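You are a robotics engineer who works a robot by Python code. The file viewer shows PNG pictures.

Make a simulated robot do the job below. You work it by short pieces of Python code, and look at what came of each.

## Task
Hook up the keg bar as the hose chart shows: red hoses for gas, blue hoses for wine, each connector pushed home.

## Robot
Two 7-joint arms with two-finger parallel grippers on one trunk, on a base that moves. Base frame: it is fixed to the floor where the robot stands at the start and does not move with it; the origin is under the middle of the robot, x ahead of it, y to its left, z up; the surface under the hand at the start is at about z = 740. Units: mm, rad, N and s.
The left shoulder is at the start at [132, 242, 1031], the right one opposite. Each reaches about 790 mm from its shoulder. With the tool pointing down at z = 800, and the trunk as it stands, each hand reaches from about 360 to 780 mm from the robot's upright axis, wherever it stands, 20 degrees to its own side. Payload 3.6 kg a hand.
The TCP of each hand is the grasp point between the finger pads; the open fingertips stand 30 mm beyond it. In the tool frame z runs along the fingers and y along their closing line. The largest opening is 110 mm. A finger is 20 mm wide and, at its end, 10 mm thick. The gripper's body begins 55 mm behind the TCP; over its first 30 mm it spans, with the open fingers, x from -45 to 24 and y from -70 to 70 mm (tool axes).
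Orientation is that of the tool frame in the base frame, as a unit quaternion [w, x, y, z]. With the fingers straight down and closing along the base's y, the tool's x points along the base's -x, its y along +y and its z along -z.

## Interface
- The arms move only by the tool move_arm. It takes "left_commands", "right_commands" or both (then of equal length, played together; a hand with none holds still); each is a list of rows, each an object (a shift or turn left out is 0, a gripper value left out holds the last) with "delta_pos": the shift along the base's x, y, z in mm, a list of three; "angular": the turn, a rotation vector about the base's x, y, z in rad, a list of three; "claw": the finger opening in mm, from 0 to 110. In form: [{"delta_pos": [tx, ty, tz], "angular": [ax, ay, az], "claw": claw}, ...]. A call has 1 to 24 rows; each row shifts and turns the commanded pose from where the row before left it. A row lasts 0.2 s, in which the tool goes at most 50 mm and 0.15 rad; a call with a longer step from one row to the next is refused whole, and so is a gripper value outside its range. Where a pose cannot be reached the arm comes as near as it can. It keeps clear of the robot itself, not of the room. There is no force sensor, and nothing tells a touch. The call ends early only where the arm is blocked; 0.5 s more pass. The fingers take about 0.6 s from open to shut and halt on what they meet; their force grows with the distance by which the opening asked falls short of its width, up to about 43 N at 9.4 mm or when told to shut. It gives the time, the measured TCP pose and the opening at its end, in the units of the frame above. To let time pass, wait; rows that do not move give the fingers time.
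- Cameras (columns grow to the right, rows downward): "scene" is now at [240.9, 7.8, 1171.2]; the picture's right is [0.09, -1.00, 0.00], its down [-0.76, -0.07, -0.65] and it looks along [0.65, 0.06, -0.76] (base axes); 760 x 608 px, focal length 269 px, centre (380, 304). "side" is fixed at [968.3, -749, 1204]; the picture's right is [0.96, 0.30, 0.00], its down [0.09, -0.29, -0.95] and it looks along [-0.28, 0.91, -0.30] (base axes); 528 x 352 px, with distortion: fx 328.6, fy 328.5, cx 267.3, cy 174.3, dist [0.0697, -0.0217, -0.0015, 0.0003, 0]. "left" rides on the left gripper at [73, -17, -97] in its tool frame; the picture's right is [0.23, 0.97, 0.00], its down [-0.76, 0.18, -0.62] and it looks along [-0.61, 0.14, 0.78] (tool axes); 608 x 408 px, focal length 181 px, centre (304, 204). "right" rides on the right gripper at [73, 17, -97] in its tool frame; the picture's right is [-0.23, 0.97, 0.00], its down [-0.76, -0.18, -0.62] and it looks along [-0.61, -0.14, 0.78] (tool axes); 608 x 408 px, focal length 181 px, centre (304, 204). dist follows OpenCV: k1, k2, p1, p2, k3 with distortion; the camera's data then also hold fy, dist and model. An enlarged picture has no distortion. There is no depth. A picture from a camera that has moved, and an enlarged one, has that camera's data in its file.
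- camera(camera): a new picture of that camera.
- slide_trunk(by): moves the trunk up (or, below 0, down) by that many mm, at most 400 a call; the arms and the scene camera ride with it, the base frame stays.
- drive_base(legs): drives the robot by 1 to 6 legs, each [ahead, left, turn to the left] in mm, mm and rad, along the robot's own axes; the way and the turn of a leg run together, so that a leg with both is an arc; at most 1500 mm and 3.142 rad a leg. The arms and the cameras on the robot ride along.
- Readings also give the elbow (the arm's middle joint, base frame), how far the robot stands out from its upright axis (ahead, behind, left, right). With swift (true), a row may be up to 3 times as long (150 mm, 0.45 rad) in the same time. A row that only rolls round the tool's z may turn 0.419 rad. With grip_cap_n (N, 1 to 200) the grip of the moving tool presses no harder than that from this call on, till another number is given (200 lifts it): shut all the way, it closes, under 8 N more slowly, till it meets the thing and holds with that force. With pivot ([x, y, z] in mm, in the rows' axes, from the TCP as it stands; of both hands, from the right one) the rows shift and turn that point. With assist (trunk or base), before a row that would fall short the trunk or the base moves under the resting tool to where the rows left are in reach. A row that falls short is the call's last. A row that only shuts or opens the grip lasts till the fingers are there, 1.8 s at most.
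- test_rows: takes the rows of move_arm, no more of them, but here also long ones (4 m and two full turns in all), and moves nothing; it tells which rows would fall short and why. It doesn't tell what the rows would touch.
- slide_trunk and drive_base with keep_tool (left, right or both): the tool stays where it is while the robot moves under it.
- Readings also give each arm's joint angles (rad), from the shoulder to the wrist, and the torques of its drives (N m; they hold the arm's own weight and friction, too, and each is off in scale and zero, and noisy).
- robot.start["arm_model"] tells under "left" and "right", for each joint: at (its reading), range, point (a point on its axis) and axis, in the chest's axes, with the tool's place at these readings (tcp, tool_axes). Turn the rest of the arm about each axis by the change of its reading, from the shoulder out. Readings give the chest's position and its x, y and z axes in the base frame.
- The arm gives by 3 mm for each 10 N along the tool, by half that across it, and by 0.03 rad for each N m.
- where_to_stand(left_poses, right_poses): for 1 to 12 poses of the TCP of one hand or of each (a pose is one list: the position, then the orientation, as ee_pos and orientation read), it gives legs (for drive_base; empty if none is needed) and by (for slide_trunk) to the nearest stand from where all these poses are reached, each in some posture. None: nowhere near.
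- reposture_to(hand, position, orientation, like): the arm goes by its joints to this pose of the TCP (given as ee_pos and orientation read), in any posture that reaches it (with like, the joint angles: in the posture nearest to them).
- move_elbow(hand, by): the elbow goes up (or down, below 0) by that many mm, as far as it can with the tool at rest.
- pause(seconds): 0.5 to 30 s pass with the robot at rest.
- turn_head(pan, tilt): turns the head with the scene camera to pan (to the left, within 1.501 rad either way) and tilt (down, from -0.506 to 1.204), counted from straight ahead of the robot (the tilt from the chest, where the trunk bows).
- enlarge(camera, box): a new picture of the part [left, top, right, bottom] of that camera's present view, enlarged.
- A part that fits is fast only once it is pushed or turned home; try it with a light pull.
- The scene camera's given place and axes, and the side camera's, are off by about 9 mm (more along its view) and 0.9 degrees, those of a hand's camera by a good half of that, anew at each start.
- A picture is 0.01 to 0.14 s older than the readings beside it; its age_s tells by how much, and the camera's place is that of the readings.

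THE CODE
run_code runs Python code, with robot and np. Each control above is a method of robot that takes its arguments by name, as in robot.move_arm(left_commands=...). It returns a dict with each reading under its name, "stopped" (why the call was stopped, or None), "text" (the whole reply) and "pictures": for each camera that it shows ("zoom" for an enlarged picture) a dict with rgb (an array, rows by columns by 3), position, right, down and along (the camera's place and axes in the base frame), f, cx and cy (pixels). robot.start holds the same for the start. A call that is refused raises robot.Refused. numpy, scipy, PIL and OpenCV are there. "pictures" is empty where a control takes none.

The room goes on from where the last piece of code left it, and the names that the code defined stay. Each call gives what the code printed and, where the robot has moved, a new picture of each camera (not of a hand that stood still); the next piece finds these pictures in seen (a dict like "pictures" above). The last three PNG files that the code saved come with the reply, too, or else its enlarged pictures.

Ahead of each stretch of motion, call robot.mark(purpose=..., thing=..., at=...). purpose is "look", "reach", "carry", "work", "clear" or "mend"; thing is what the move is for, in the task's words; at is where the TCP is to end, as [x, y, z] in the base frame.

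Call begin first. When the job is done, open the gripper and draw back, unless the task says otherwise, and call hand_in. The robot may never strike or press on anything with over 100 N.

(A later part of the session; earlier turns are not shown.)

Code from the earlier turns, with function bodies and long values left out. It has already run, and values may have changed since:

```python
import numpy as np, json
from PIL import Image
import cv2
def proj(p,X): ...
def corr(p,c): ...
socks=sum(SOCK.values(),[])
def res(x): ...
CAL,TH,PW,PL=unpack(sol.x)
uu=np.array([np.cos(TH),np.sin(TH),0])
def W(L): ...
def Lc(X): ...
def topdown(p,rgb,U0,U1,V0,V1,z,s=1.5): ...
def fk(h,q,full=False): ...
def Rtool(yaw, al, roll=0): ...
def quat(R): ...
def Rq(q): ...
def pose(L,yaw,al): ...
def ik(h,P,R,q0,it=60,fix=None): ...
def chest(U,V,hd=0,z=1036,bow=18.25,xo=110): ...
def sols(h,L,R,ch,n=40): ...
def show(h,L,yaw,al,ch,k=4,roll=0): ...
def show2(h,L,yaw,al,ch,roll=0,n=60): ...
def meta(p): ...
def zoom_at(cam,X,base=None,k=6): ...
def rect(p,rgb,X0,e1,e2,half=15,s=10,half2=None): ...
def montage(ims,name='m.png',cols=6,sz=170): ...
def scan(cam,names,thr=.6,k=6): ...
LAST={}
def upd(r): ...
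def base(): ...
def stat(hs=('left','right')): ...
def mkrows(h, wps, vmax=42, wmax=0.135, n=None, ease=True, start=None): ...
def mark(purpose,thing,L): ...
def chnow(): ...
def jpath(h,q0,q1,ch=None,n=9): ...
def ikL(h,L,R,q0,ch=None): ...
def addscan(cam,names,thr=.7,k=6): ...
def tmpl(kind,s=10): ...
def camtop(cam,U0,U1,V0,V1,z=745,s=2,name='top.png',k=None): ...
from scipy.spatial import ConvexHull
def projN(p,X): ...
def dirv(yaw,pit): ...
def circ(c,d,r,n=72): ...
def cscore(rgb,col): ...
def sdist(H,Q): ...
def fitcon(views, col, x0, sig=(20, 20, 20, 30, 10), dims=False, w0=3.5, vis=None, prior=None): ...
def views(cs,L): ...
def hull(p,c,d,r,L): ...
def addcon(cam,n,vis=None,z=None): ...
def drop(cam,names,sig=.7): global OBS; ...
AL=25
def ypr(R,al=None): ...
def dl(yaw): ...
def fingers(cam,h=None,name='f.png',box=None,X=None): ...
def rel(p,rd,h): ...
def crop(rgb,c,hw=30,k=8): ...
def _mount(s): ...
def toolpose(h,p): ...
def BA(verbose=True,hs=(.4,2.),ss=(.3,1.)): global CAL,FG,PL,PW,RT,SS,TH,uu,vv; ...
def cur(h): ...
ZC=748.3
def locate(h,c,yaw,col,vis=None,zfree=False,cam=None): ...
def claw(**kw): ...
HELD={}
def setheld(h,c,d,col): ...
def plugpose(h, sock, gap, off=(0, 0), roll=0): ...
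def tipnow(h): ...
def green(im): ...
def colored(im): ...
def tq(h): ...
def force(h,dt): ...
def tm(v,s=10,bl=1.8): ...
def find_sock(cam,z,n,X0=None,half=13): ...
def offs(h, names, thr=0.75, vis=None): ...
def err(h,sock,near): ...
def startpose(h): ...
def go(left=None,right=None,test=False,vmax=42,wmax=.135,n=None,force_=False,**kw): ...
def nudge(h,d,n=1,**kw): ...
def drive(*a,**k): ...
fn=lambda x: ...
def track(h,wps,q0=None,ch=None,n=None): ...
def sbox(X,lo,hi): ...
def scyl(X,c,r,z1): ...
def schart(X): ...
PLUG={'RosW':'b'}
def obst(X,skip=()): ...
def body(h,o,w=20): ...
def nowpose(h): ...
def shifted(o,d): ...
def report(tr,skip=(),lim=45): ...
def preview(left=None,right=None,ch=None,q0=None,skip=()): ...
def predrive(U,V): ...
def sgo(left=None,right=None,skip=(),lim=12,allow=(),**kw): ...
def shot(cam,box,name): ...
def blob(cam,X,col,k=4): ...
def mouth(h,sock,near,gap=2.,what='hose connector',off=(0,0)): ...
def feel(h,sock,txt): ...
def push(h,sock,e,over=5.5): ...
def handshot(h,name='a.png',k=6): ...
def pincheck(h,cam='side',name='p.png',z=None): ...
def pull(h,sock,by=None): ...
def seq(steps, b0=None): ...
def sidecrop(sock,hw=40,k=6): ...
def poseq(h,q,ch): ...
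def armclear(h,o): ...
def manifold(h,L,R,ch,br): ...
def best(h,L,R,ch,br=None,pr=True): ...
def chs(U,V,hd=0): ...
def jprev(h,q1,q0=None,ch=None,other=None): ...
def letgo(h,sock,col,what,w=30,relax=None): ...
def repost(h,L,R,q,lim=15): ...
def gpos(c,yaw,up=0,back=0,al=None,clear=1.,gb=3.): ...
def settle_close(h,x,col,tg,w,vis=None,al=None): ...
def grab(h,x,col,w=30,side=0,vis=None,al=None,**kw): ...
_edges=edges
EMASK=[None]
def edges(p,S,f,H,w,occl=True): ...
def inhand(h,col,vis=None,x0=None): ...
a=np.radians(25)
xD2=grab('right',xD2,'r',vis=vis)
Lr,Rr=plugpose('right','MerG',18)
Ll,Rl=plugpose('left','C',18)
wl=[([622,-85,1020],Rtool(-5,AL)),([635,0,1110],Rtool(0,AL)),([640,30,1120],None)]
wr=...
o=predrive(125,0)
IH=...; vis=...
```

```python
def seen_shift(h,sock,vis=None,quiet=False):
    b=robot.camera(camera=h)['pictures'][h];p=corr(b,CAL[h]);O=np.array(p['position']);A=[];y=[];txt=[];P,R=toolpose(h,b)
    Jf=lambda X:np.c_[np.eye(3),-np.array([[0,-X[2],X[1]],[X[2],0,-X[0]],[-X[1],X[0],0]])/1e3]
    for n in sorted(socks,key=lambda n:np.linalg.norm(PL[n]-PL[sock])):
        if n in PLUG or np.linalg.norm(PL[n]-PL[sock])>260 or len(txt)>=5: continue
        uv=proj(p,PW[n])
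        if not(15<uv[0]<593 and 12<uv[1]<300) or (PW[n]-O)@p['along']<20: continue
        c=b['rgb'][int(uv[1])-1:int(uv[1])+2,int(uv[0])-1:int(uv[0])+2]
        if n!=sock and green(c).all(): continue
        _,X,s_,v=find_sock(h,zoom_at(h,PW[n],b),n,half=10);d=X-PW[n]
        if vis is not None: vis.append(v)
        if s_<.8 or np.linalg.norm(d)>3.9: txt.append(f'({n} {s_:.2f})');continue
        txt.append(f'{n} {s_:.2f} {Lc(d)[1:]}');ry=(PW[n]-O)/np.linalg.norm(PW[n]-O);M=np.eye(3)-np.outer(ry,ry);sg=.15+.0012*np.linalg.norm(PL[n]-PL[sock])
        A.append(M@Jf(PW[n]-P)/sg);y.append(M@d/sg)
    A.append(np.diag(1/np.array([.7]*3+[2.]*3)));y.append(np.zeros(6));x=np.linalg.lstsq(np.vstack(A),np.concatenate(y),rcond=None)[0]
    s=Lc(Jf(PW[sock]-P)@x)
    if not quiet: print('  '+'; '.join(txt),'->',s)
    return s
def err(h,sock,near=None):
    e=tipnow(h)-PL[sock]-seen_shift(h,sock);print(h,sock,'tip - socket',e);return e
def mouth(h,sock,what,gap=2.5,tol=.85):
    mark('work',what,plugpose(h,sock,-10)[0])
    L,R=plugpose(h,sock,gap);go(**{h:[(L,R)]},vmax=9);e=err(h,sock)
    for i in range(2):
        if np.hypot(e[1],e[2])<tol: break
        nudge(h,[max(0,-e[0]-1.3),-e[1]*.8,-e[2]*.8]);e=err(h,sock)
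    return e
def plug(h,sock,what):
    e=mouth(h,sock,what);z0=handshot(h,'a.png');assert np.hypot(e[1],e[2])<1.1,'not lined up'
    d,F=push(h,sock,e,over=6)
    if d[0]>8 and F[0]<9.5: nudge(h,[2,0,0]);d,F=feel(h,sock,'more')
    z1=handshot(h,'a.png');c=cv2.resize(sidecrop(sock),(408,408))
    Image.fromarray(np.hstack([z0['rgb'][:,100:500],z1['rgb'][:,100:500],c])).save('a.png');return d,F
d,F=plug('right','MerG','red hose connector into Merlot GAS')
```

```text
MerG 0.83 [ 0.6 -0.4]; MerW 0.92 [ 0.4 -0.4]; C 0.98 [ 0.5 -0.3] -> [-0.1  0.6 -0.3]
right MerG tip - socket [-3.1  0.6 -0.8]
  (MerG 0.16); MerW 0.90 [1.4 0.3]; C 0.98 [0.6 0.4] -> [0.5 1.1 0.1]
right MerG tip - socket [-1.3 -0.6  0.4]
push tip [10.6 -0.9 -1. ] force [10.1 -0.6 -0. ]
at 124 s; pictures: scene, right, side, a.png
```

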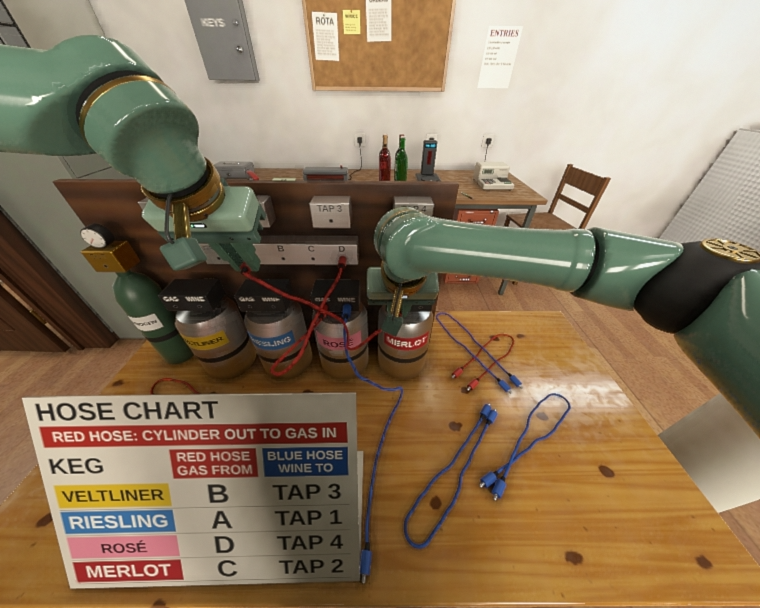

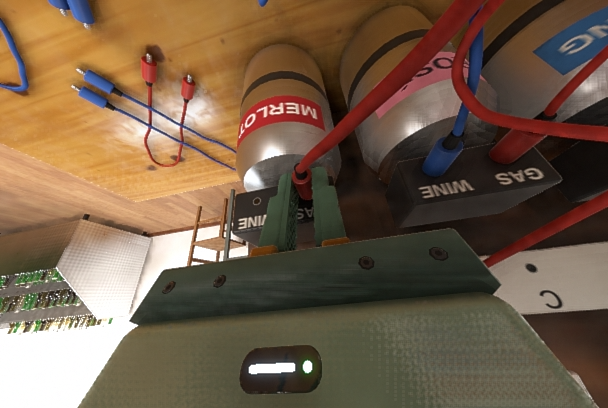

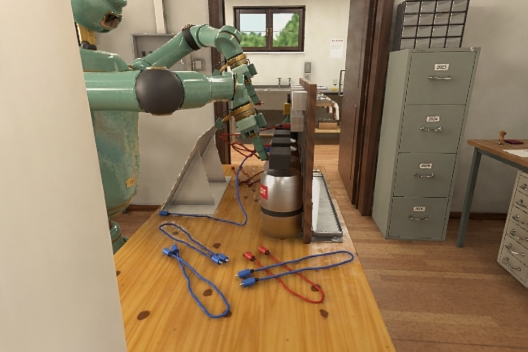

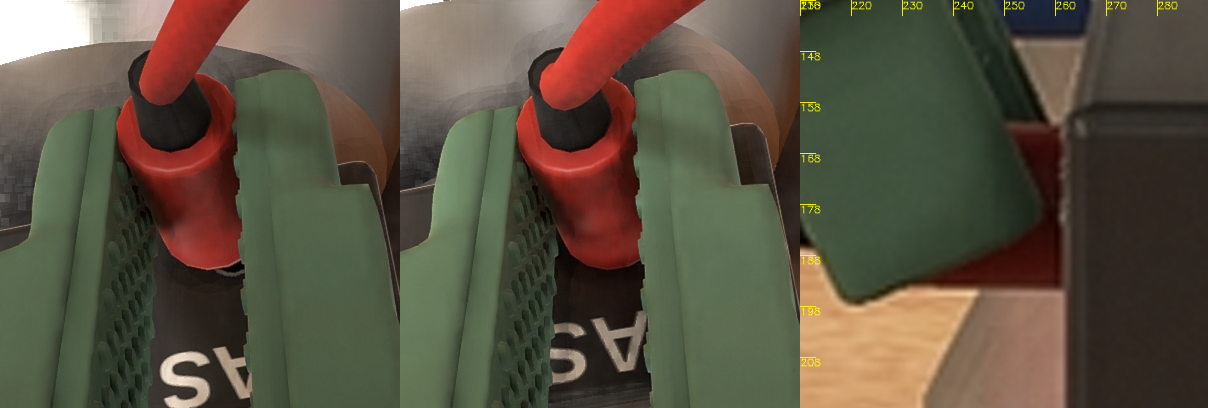

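```python
nudge('right',[2,0,0]);d,F=feel('right','MerG','more')
L0=letgo('right','MerG','r','red hose connector in Merlot GAS',w=32)
Ll,Rl=plugpose('left','C',14);mark('carry','red hose connector to outlet C',Ll)
r=sgo(right=[(L0+[-22,0,48],None),([630,-110,1080],None),([590,-180,1080],None)],left=[([660,200,1115],None),(Ll+[-12,10,15],Rl),(Ll,Rl)],skip=('MerG',),vmax=32);stat()
def rears(ss,name='r.png'):
    ims=[]
    for s in ss:
        z=zoom_at('side',PW[s]-20*uu);p=corr(z,CAL['side']);uv=proj(p,PW[s]-20*uu);hw=30;k=8;im=crop(z['rgb'],uv,hw,k)
        for a_ in(26,0):
            q=(projN(p,circ(PW[s]-a_*uu,uu,8))-[int(uv[0]-hw),int(uv[1]-hw)])*k;cv2.polylines(im,[np.round(q).astype(np.int32)],True,(0,255,0),1)
        cv2.putText(im,s,(200,40),0,.9,(255,0,255),2);ims.append(im)
    montage(ims,name,cols=min(3,len(ims)),sz=400)
rears(['MerG','RosW','D'])
vis=[];IH=inhand('left','r',vis,(HELD['left']['c'],HELD['left']['d']));e=tipnow('left')-PL['C']-seen_shift('left','C',vis);print(e)
montage(vis,cols=6,sz=200);pincheck('left')
```

```text
more tip [10.4 -0.1 -0.5] force [15.5  0.7  2.9] 
clearance {('right', 'keg'): (13, 'finger', 0), ('left', 'man'): (31, 'finger', 11), ('left', 'keg'): (36, 'finger', 11), ('left', 'tap'): (36, 'body', 11), ('left', 'plugs'): (34, 'finger', 11)} of 12
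left tcp [ 724.9  140.1 1062.8] yaw/pitch/roll [-0.3 -0.1 -0.2] w 13.9 elbow [ 460.9  359.8 1295.1] q [2.31, 0.45, -2.1, 1.61, -1.82, 1.28, -2.4]
right tcp [ 589.3 -180.3 1080.4] yaw/pitch/roll [-0.   0.1 -0. ] w 32.0 elbow [ 427.3 -453.4 1218.7] q [2.04, 0.85, -1.53, 2.21, 2.07, -1.91, 1.97]
base [120.7   3.8  -0. ] chest [ 188.4    3.1 1154.7] t 129.1 stopped None
left in hand [-2.26, -0.14, 28.93] tilt 25.0 skew 0.0
  C 0.90 [-0.2 -1. ]; B 0.98 [-0.6 -1. ]; A 0.99 [-0.1 -1.1]; RieW 0.97 [-0.2 -2.2]; RieG 0.96 [ 0.3 -2.2] -> [-0.3 -0.4 -0.8]
[-15.   -0.    2.2]
px/mm 14.3881344757488
at 129 s; pictures: scene, right, left, side, r.png, m.png, p.png
```

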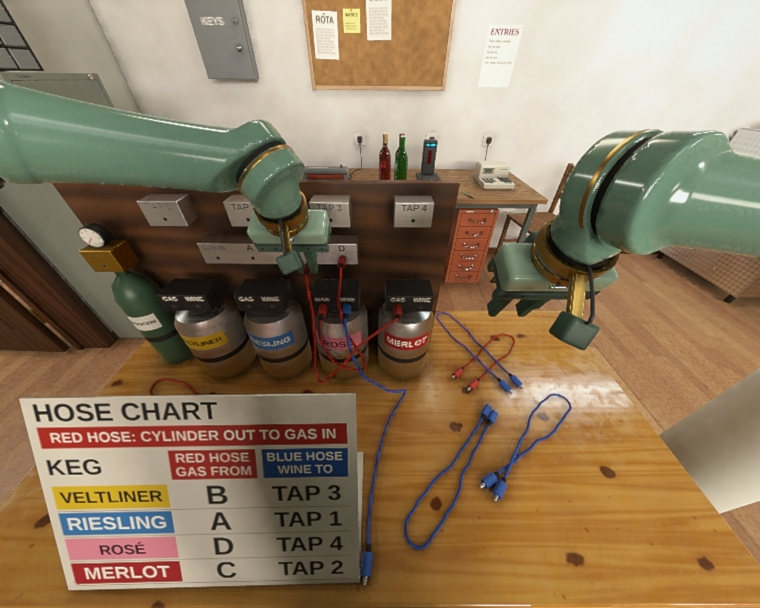

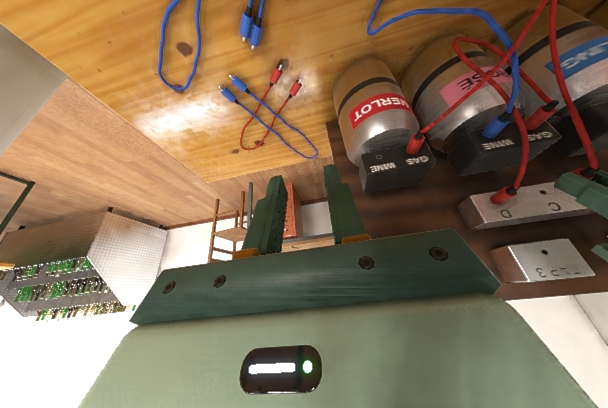

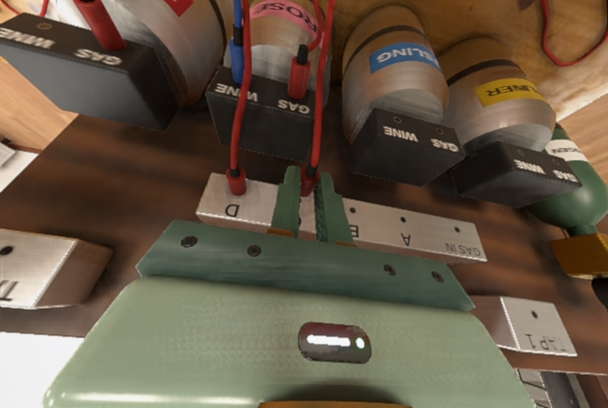

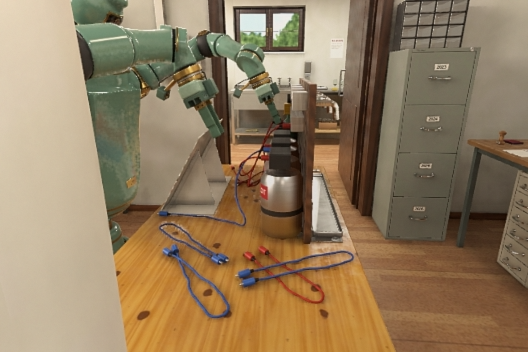

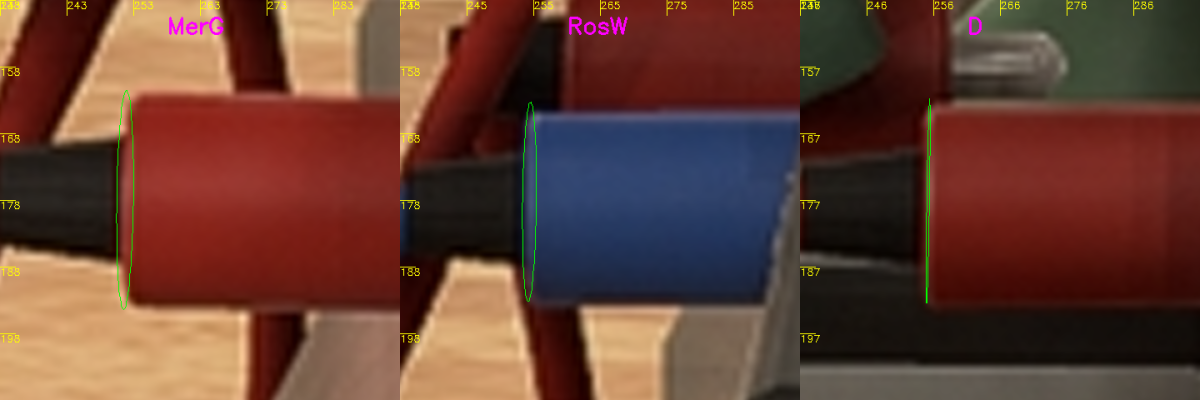

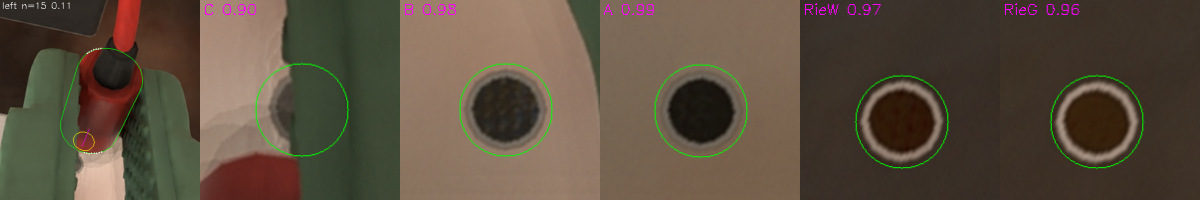

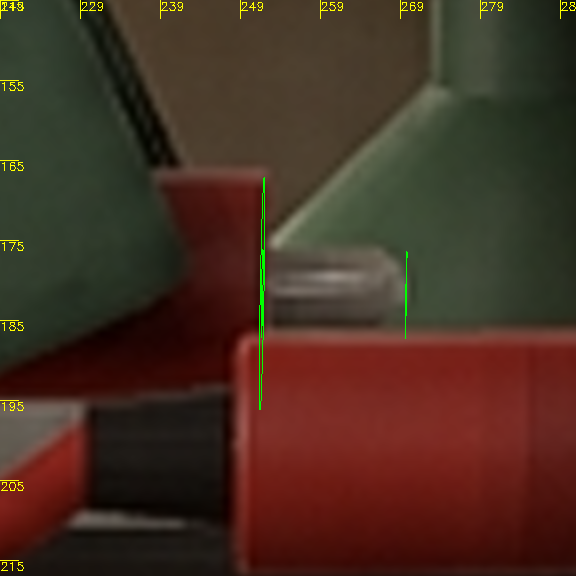

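```python
def plug(h,sock,what,over=7):
    e=mouth(h,sock,what);z0=handshot(h,'a.png');assert np.hypot(e[1],e[2])<1.1,'not lined up'
    d,F=push(h,sock,e,over=over)
    if d[0]>8 and F[0]<11: nudge(h,[2,0,0]);d,F=feel(h,sock,'more')
    z1=handshot(h,'a.png');c=cv2.resize(sidecrop(sock),(408,408))
    Image.fromarray(np.hstack([z0['rgb'][:,100:500],z1['rgb'][:,100:500],c])).save('a.png');return d,F
d,F=plug('left','C','red hose connector into outlet C')
zs=camtop('scene',320,960,-480,60,z=747,s=1.4,name='top.png')
```

```text
(C 0.71); B 0.98 [-0.6 -0.1]; A 0.99 [-0.5 -0.1]; RieW 0.93 [-0.8  0.2]; RieG 0.93 [-0.9  0.2] -> [ 0.2 -0.5 -0.2]
left C tip - socket [-2.2  1.7 -0. ]
  C 0.89 [ 0.6 -0.3]; B 0.98 [ 0.1 -1. ]; A 0.99 [ 0.2 -1.1]; RieW 0.95 [ 0.2 -1.1]; RieG 0.94 [ 0.2 -1.1] -> [ 0.3  0.5 -0.7]
left C tip - socket [-2.2 -0.8 -0.8]
  (C 0.70); B 0.98 [ 0.6 -0.9]; A 0.99 [ 0.9 -1. ]; RieW 0.96 [ 0.8 -1.7]; RieG 0.96 [ 1.2 -1.8] -> [-0.6  0.2 -0.5]
left C tip - socket [-0.4  0.4  1. ]
push tip [10.3 -0.8  0.2] force [13.9  0.7 -0.1]
at 132 s; pictures: scene, left, side, a.png, top.png
```

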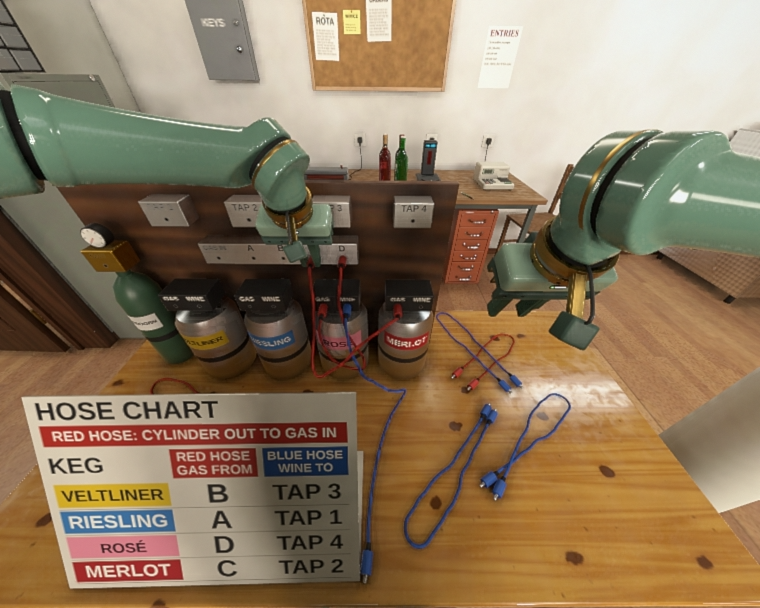

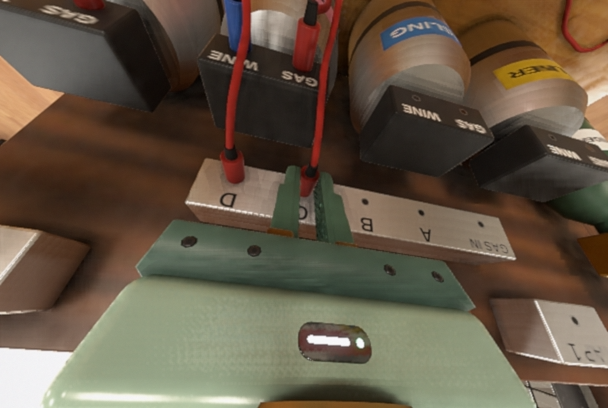

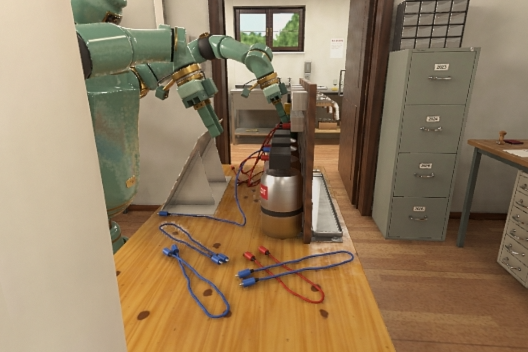

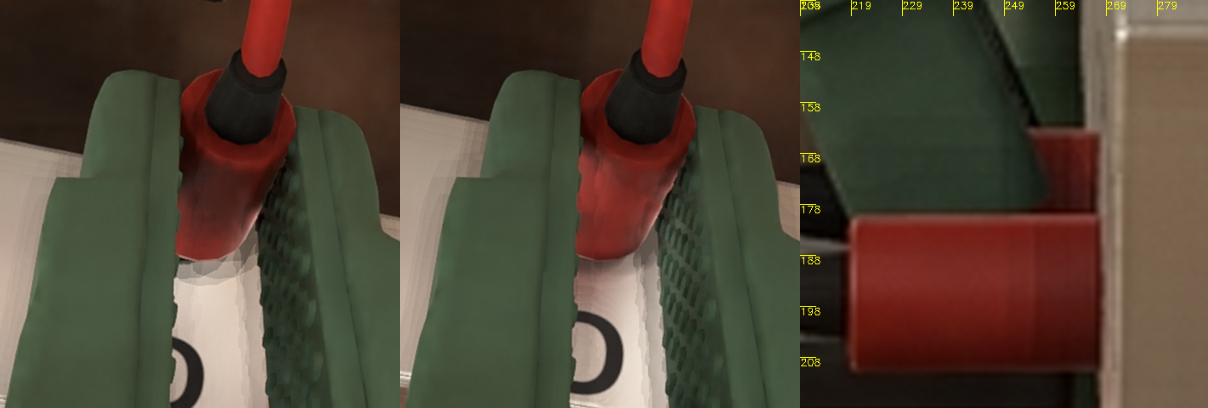

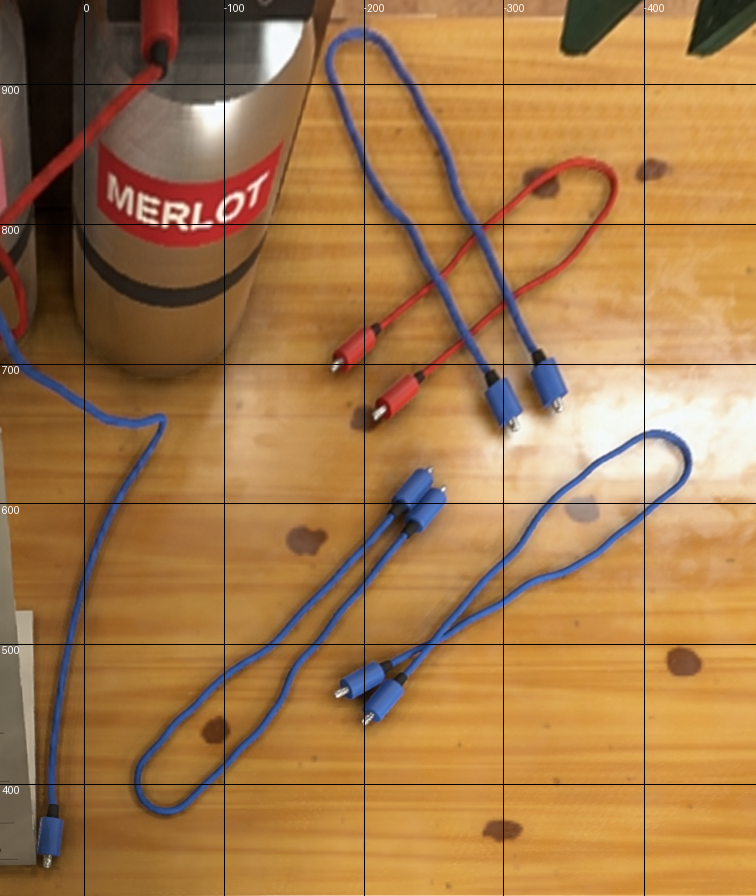

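```python
vis=[]
xB1=fitcon(views(['scene','side'],[611,-232,ZC]),'b',[611,-232,ZC,-40,0],sig=(3,3,.3,6,.3),vis=vis,w0=2);xB2=fitcon(views(['scene','side'],[596,-243,ZC]),'b',[596,-243,ZC,-40,0],sig=(3,3,.3,6,.3),vis=vis,w0=2);print(xB1,xB2);montage(vis,cols=4,sz=255)
zs=camtop('scene',430,650,-290,-150,z=747,s=4,name='top.png')
for b in((125,-100,0),(125,-170,0),(125,-100,-15),(140,-60,-25)):
    print(b)
    for h in('left','right'):
        for br in(1,-1): best(h,gpos(xB1,-40),Rtool(-40,AL),chs(*b),br)
```

```text
[ 608.6 -234.1  748.   -39.9    0.1] [ 595.  -243.3  748.1  -39.5   -0.4]
(125, -100, 0)
left [1.69, -0.2, -2.23, 1.39, -2.24, 0.82, -2.1] clear 38 chart margin 0.20 elbow [ 509.   57. 1117.]
left [1.71, -0.21, -2.25, 1.39, 1.33, -0.8, 1.47] clear 42 chart margin 0.19 elbow [ 508.   54. 1121.]
right [0.68, 0.28, -0.93, 1.78, 2.36, 2.39, -2.47] clear 68 table margin 0.47 elbow [ 370. -404.  891.]
right [0.72, 0.31, -0.99, 1.78, 1.07, -2.37, 2.52] clear 68 table margin 0.48 elbow [ 380. -413.  899.]
(125, -170, 0)
left [1.73, 0.01, -2.25, 1.61, -2.4, 0.81, -2.02] clear 49 chart margin 0.31 elbow [ 521.   51. 1127.]
left [1.72, 0.02, -2.24, 1.61, 1.17, -0.83, 1.53] clear 47 chart margin 0.33 elbow [ 521.   54. 1124.]
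right [0.78, 0.12, -1.07, 1.63, 2.37, 2.42, -2.37] clear 68 table margin 0.45 elbow [ 397. -423.  902.]
right [0.66, 0.04, -0.91, 1.63, 0.89, -2.43, 2.46] clear 68 table margin 0.43 elbow [ 368. -401.  882.]
(125, -100, -15)
left [1.7, 0.15, -2.22, 1.69, -2.53, 0.97, -1.87] clear 66 chart margin 0.33 elbow [ 575.   54. 1120.]
left [1.66, 0.18, -2.16, 1.69, 1.13, -1.02, 1.75] clear 59 chart margin 0.41 elbow [ 575.   62. 1108.]
right [0.81, 0.0, -1.09, 1.5, 2.49, 2.2, -2.44] clear 68 table margin 0.37 elbow [ 338. -382.  908.]
right [1.12, 0.09, -1.48, 1.5, 1.2, -2.02, 2.48] clear 68 table margin 0.50 elbow [ 390. -422.  970.]
(140, -60, -25)
left [1.73, 0.23, -2.25, 1.78, -2.61, 1.05, -1.7] clear 68 table margin 0.25 elbow [ 618.   37. 1126.]
left [1.66, 0.27, -2.17, 1.78, 1.1, -1.12, 1.96] clear 68 table margin 0.40 elbow [ 620.   50. 1108.]
right [0.82, -0.07, -1.12, 1.43, 2.55, 2.09, -2.5] clear 68 table margin 0.31 elbow [ 311. -353.  912.]
right [1.18, 0.01, -1.58, 1.43, 1.18, -1.89, 2.34] clear 68 table margin 0.41 elbow [ 364. -402.  984.]
at 132 s; pictures: m.png, top.png
```

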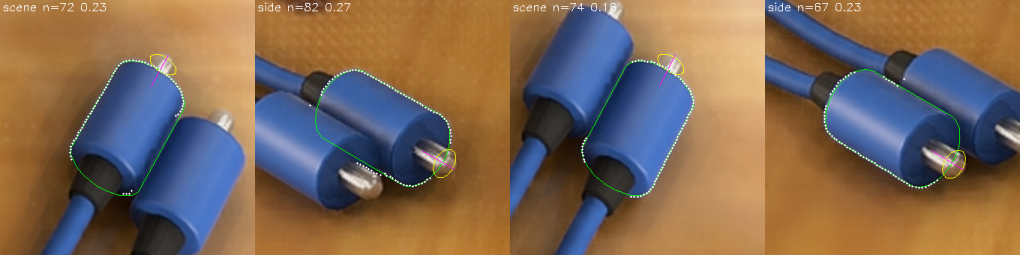

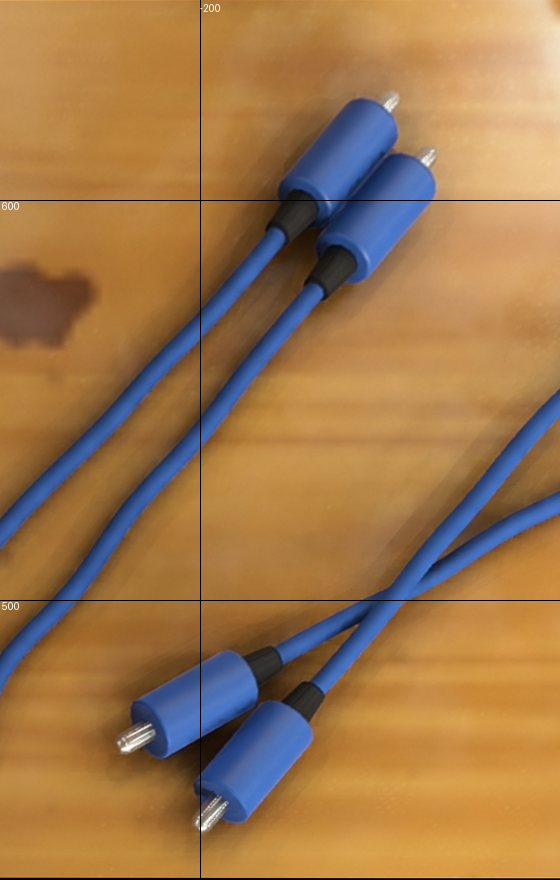

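```python
P,R=cur('left');L0=Lc(P);BB=(120,-80,-15)
s0=dict(left=[(L0+[-22,0,48],None),([640,190,1130],None),([570,200,1120],Rtool(-5,AL))],right=[([560,-130,950],Rtool(-20,AL),12)],skip=('C',))
pre=lambda x,up=24,back=8:(gpos(x,x[3],up=up,back=back),Rtool(x[3],AL))
seq([s0,('drive',)+BB,dict(right=[pre(xB2,24,45)]),dict(right=[pre(xB2,0,45),pre(xB2,0,0)]),
 dict(right=[pre(xB2,45,0),([480,-345,870],Rtool(-35,AL))],left=[([540,-40,1050],Rtool(-30,AL))]),dict(left=[([570,-200,880],Rtool(-40,AL)),pre(xB1)]),dict(left=[pre(xB1,0,0)]),
 dict(left=[pre(xB1,60,0),([590,-120,1100],Rtool(-20,AL)),([650,20,1270],Rtool(-15,AL))],right=[([520,-390,950],None),([560,-360,1150],Rtool(-20,AL)),([590,-260,1270],Rtool(-15,AL))]),
 ('drive',120,170,0),dict(left=[([655,371,1100],Rtool(0,AL)),([660,371,985],None),([690,371,985],None)],right=[([660,110,1180],Rtool(0,AL))]),dict(right=[([720,95,1141],None),([750,95,1141],None)])])
```

```text
0 left ok [2.66, 0.84, -2.1, 2.22, -1.81, 1.45, -2.38] elbow [ 354.  461. 1322.] margin 0.3 j 4 |q6| 1.32
0 right ok [1.87, 0.58, -1.81, 2.25, 1.77, -1.91, 2.66] elbow [ 480. -386. 1179.] margin 0.24 j 4 |q6| 1.9
  clearance {('left', 'man'): (15, 'finger', 0), ('left', 'tap'): (18, 'body', 0), ('left', 'plugs'): (36, 'finger', 0)} of 12
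1 drive clearance {} of 20
2 right ok [1.51, 0.11, -1.92, 1.73, 1.47, -1.82, 2.79] elbow [ 429. -420. 1068.] margin 0.2 j 7 |q6| 1.82
  clearance {('right', 'table'): (27, 'finger', 9)} of 10
3 right ok [1.46, 0.15, -1.91, 1.59, 1.37, -1.69, 2.6] elbow [ 421. -431. 1054.] margin 0.23 j 7 |q6| 1.69
  clearance {('right', 'table'): (3, 'finger', 3)} of 4
4 left ok [2.53, 0.77, -2.08, 2.47, -1.98, 1.3, -2.1] elbow [ 490.  275. 1311.] margin 0.05 j 4 |q6| 1.3
4 right ok [1.7, 0.66, -1.95, 2.3, 1.46, -1.83, 2.69] elbow [ 349. -568. 1128.] margin 0.21 j 4 |q6| 1.72
  clearance {('right', 'table'): (21, 'finger', 0)} of 11
5 left ok [1.77, 0.11, -2.21, 1.7, -2.45, 0.97, -1.88] elbow [ 569.   61. 1142.] margin 0.07 j 4 |q6| 0.97
  clearance {'arms': (31, 12), ('left', 'table'): (27, 'finger', 16)} of 17
6 left ok [1.71, 0.09, -2.23, 1.61, -2.46, 0.94, -1.88] elbow [ 566.   53. 1122.] margin 0.34 j 3 |q6| 0.94
  clearance {('left', 'table'): (3, 'finger', 1), 'arms': (52, 0)} of 2
7 left ok [2.84, 0.74, -2.06, 1.73, -1.67, 1.8, -2.85] elbow [ 435.  283. 1364.] margin 0.13 j 1 |q6| 0.95
7 right ok [2.44, 0.3, -1.54, 1.47, 2.52, -2.1, 1.91] elbow [ 350. -459. 1348.] margin 0.22 j 4 |q6| 1.8
  clearance {('left', 'table'): (22, 'finger', 0), 'arms': (43, 2)} of 29
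8 drive clearance {} of 20
9 left ok [2.21, 0.67, -2.17, 1.85, -2.05, 1.18, -2.25] elbow [ 442.  587. 1253.] margin 0.17 j 1 |q6| 1.18
9 right ok [2.23, 0.35, -1.55, 1.58, 2.25, -1.96, 1.88] elbow [ 473. -152. 1291.] margin 0.36 j 5 |q6| 1.96
  clearance {('left', 'keg'): (7, 'finger', 16), ('left', 'chart'): (38, 'cam', 14)} of 17
10 right ok [2.05, 0.27, -1.51, 1.25, 2.04, -1.88, 1.58] elbow [ 499. -128. 1244.] margin 0.65 j 5 |q6| 1.88
  clearance {('left', 'keg'): (7, 'finger', 0), ('right', 'tap'): (7, 'finger', 5), ('right', 'panel'): (41, 'finger', 5)} of 6
at 132 s; pictures: none, as the robot has not moved
```

```python
L0=letgo('left','C','r','red hose connector in outlet C',w=32)
mark('reach','blue hose connector',gpos(xB2,xB2[3]))
r=sgo(left=[(L0+[-22,0,48],None),([650,190,1130],None),([590,200,1120],Rtool(-5,AL))],right=[([570,-130,950],Rtool(-20,AL),9)],skip=('C',))
rears(['C','D','RosG'])
r=drive(*BB)
r=sgo(right=[pre(xB2,20,45)+(9,)],vmax=36);stat()
vis=[];xB2=locate('right',xB2[:3],xB2[3],'b',vis);xB1=locate('right',xB1[:3],xB1[3],'b',vis);print(xB1,xB2);montage(vis,cols=3,sz=340)
def overlay(h,poses,name='o.png',k=4,X=None):
    P,R=cur(h);z=zoom_at(h,W(poses[0][0])+poses[0][1]@[0,0,28] if X is None else W(X),k=k);p=corr(z,CAL[h]);im=cv2.resize(z['rgb'],None,fx=2,fy=2,interpolation=cv2.INTER_CUBIC)
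    for (L,Rr,w),c in zip(poses,[(0,255,0),(255,255,0),(255,0,255)]):
        for s in(1,-1):
            X=W(L)+np.array([[10,s*w/2,30],[-10,s*w/2,30],[-10,s*(w/2+10),30],[10,s*(w/2+10),30]])@Rr.T;X[:,2]=747
            cv2.polylines(im,[np.round(projN(p,X)*2).astype(np.int32)],True,c,1)
    Image.fromarray(im).save(name)
overlay('right',[pre(xB2,0,45)+(9,),pre(xB2,0,0)+(22,)])
```

```text
clearance {('left', 'man'): (13, 'finger', 0), ('left', 'tap'): (18, 'body', 0), ('left', 'plugs'): (27, 'finger', 0)} of 11
clearance {('right', 'table'): (23, 'finger', 10)} of 11
left tcp [ 624.3   -8.3 1119.5] yaw/pitch/roll [-19.9   0.1  -0.1] w 31.9 elbow [ 476.4  296.6 1316.7] q [2.6, 0.84, -2.07, 2.16, -1.84, 1.46, -2.42]
right tcp [ 546.7 -205.9  793.7] yaw/pitch/roll [-39.3  -0.1  -0. ] w 9.6 elbow [ 432.1 -420.9 1065.6] q [1.5, 0.11, -1.93, 1.75, 1.45, -1.82, 2.8]
base [120.7 -81.8 -14.8] chest [ 184.1  -97.5 1156.5] t 139.9 stopped None
[ 607.8 -234.8  748.3  -42.     0. ] [ 594.7 -243.7  748.3  -39.9   -0. ]
at 140 s; pictures: scene, right, left, side, r.png, m.png, o.png
```

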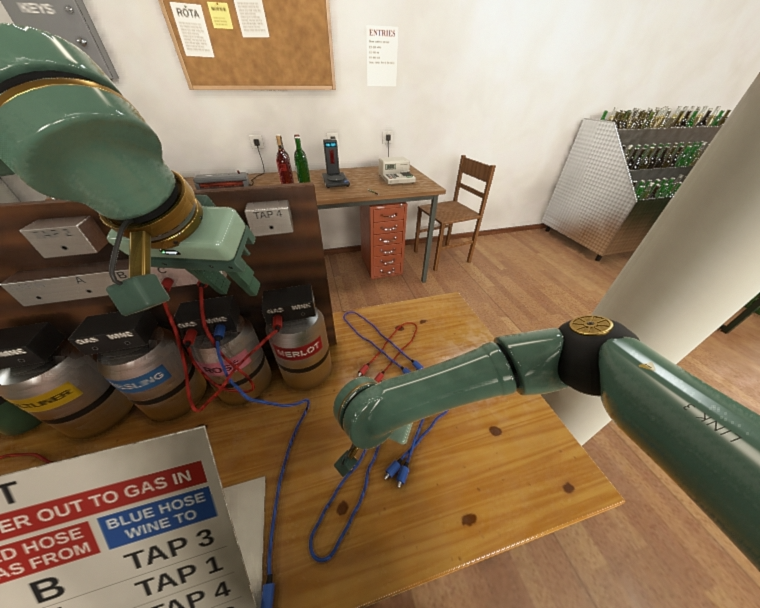

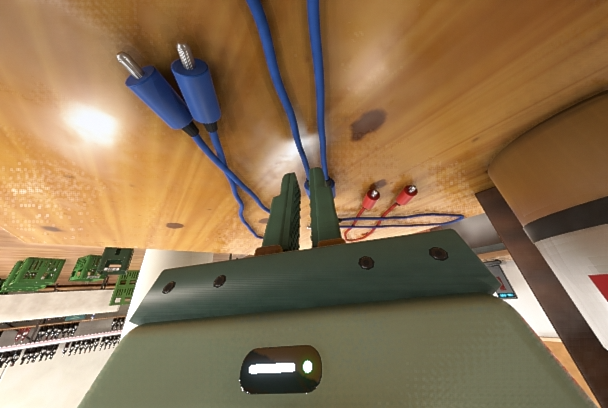

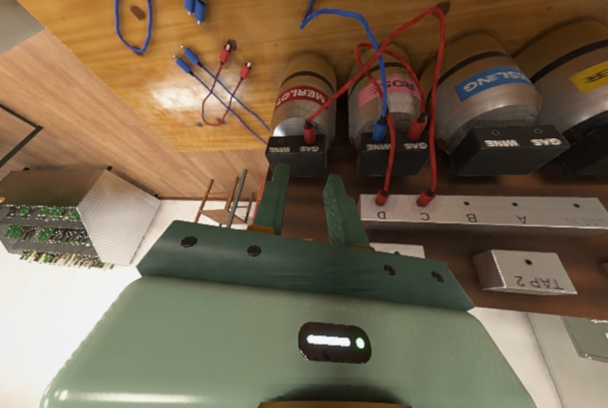

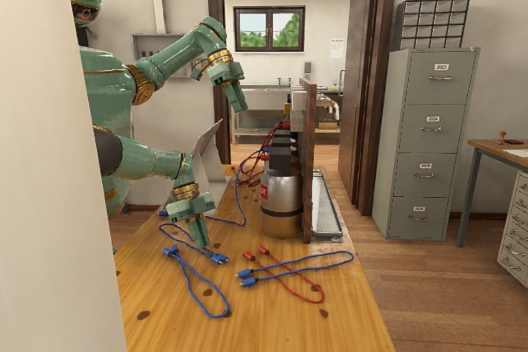

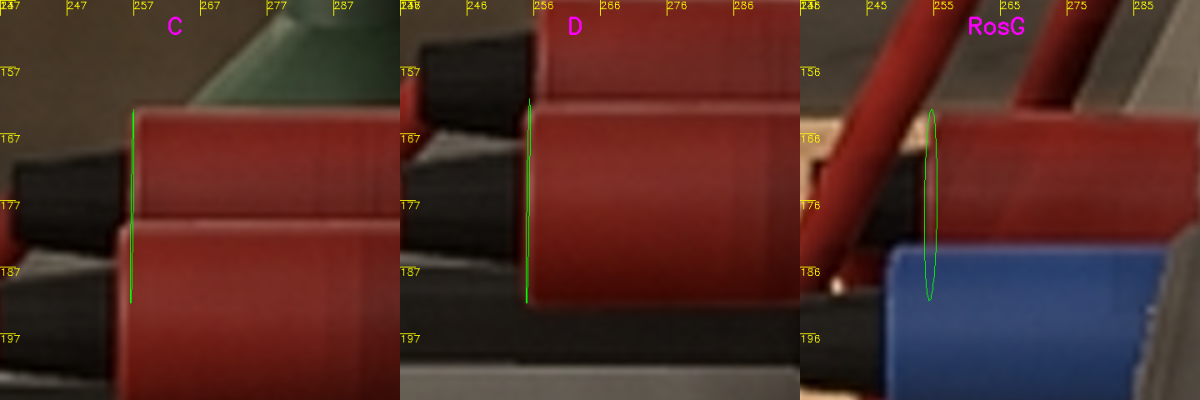

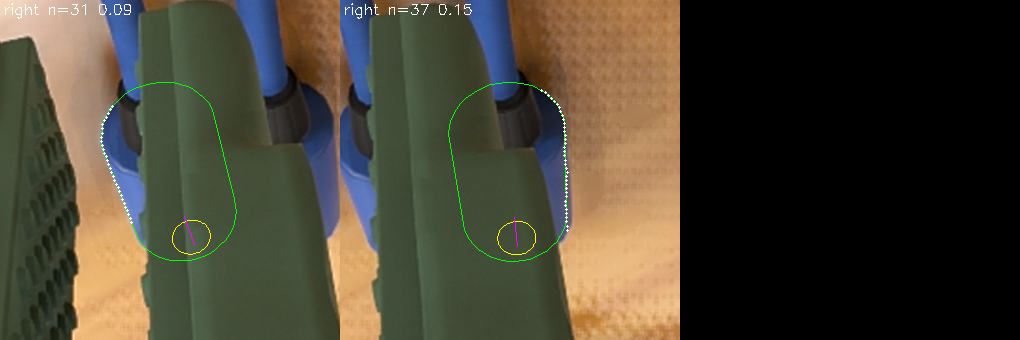

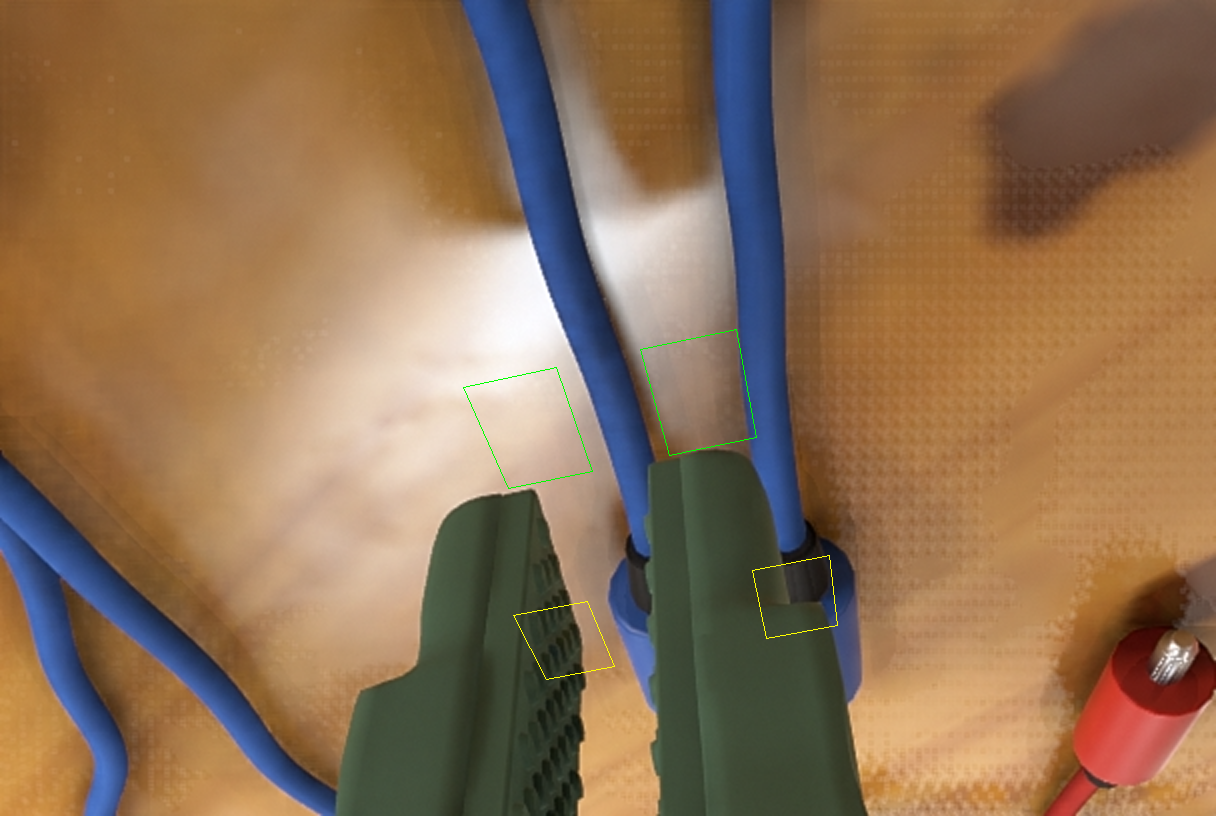

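```python
rt=dl(xB2[3]-90);R_=Rtool(xB2[3],AL)
r=sgo(right=[(gpos(xB2,xB2[3],up=.7,back=46)+rt*.6,R_,9)],vmax=11);P,R=cur('right');print(Lc(P)-gpos(xB2,xB2[3],back=46))
r=sgo(right=[(gpos(xB2,xB2[3],up=.7,back=23),R_,54)],n=4);
r=claw(right=54) if LAST['right_gripper_width']<50 else r
stat(['right']);vis=[]
xB2=locate('right',xB2[:3],xB2[3],'b',vis);print(xB2)
overlay('right',[pre(xB2,0,0)+(24,)]);montage(vis,cols=3,sz=340);zb=shot('side',[180,220,260,280],'b.png')
```

```text
clearance {('right', 'table'): (4, 'finger', 1)} of 2
[ 0.8 -0.4 -0.2]
clearance {('right', 'table'): (3, 'finger', 0)} of 2
right tcp [ 565.7 -218.5  773.7] yaw/pitch/roll [-40.   -0.1  -0.1] w 53.9 elbow [ 424.5 -425.1 1054.5] q [1.46, 0.13, -1.93, 1.64, 1.39, -1.74, 2.7]
base [120.7 -81.8 -14.8] chest [ 184.1  -97.5 1156.5] t 142.4 stopped None
[ 596.4 -244.5  748.3  -39.8   -0. ]
at 142 s; pictures: scene, right, side, o.png, m.png, b.png
```

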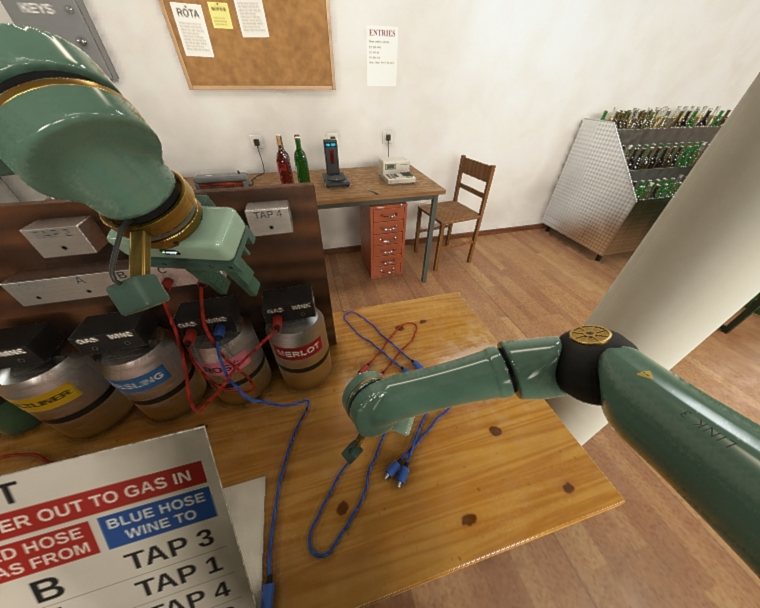

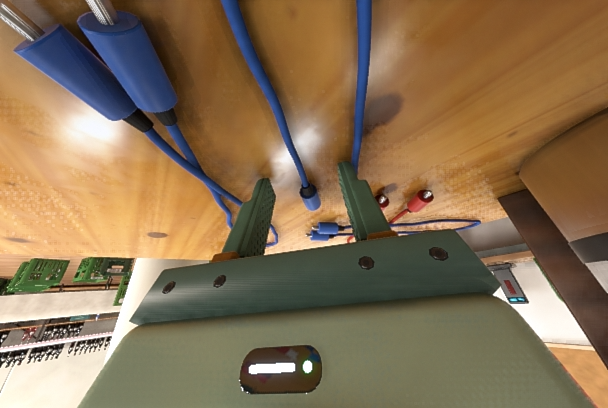

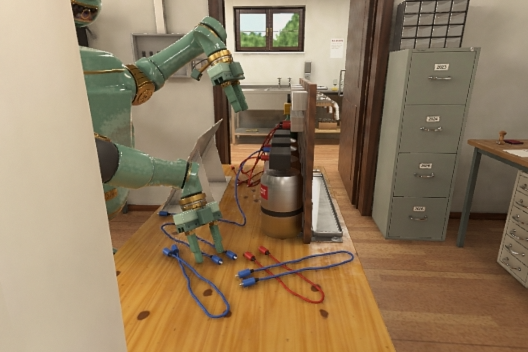

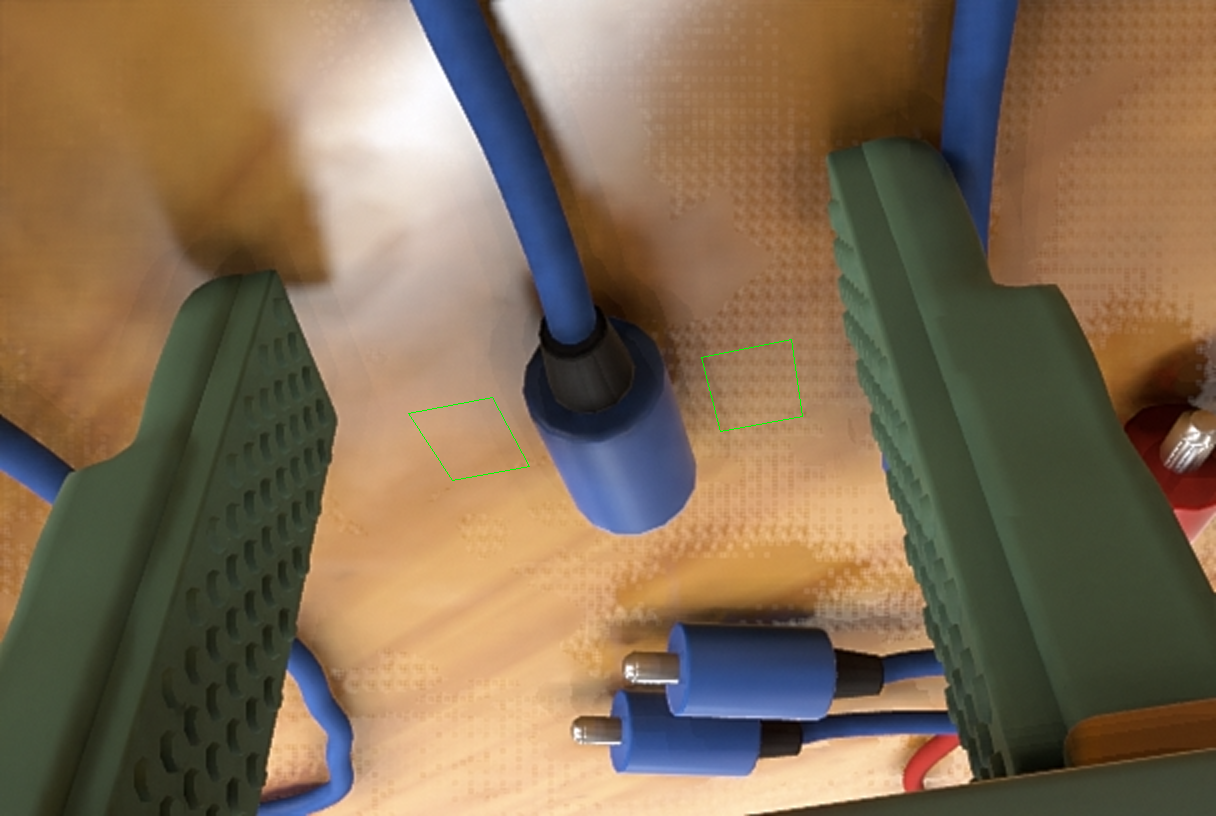

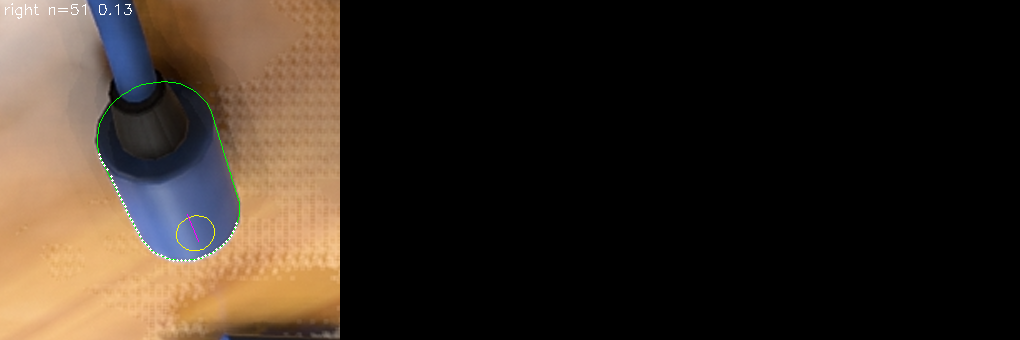

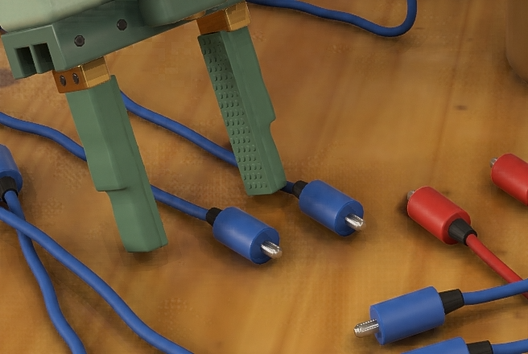

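```python
xB2=np.array([595.6,-244.0,ZC,-39.8,0]);claw(right=25);tg=gpos(xB2,xB2[3])
r=sgo(right=[(tg,Rtool(xB2[3],AL))],vmax=12);vis=[];settle_close('right',xB2,'b',tg,25,vis)
mark('carry','blue hose, first end aside',[490,-355,870])
r=sgo(right=[pre(xB2,45,0),([490,-355,870],Rtool(-35,AL))],vmax=34)
zs=camtop('scene',340,700,-400,0,z=747,s=2,name='top.png')
xB1=fitcon(views(['scene','side'],[622,-218,ZC]),'b',[622,-218,ZC,-42,0],vis=vis,w0=6);print(xB1);montage(vis,cols=3,sz=340)
seq([dict(left=[([620,-120,980],Rtool(-30,AL)),([610,-190,860],Rtool(xB1[3],AL)),pre(xB1)]),dict(left=[pre(xB1,0,0)])])
```

```text
clearance {('right', 'table'): (3, 'finger', 1)} of 2
landed off: along -1.1 right -0.4 up -0.6
right in hand [-2.91, -0.01, 27.52] tilt 25.1 skew 0.1
width 14.7 expected [-2.5  0.  27.7] front clearance 5.5 axis z 748.7
clearance {('right', 'table'): (21, 'finger', 0)} of 11
[ 633.3 -218.2  748.3  -23.4   -0.6]
0 left ok [1.75, 0.1, -2.18, 1.64, -2.46, 1.12, -1.72] elbow [ 569.   57. 1136.] margin 0.34 j 4 |q6| 1.12
  clearance {'arms': (49, 17), ('left', 'table'): (27, 'finger', 19)} of 20
1 left ok [1.68, 0.08, -2.2, 1.55, -2.47, 1.08, -1.73] elbow [ 565.   52. 1116.] margin 0.37 j 3 |q6| 1.08
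  clearance {('left', 'table'): (3, 'finger', 1), 'arms': (64, 0)} of 2
at 147 s; pictures: scene, right, side, top.png, m.png
```

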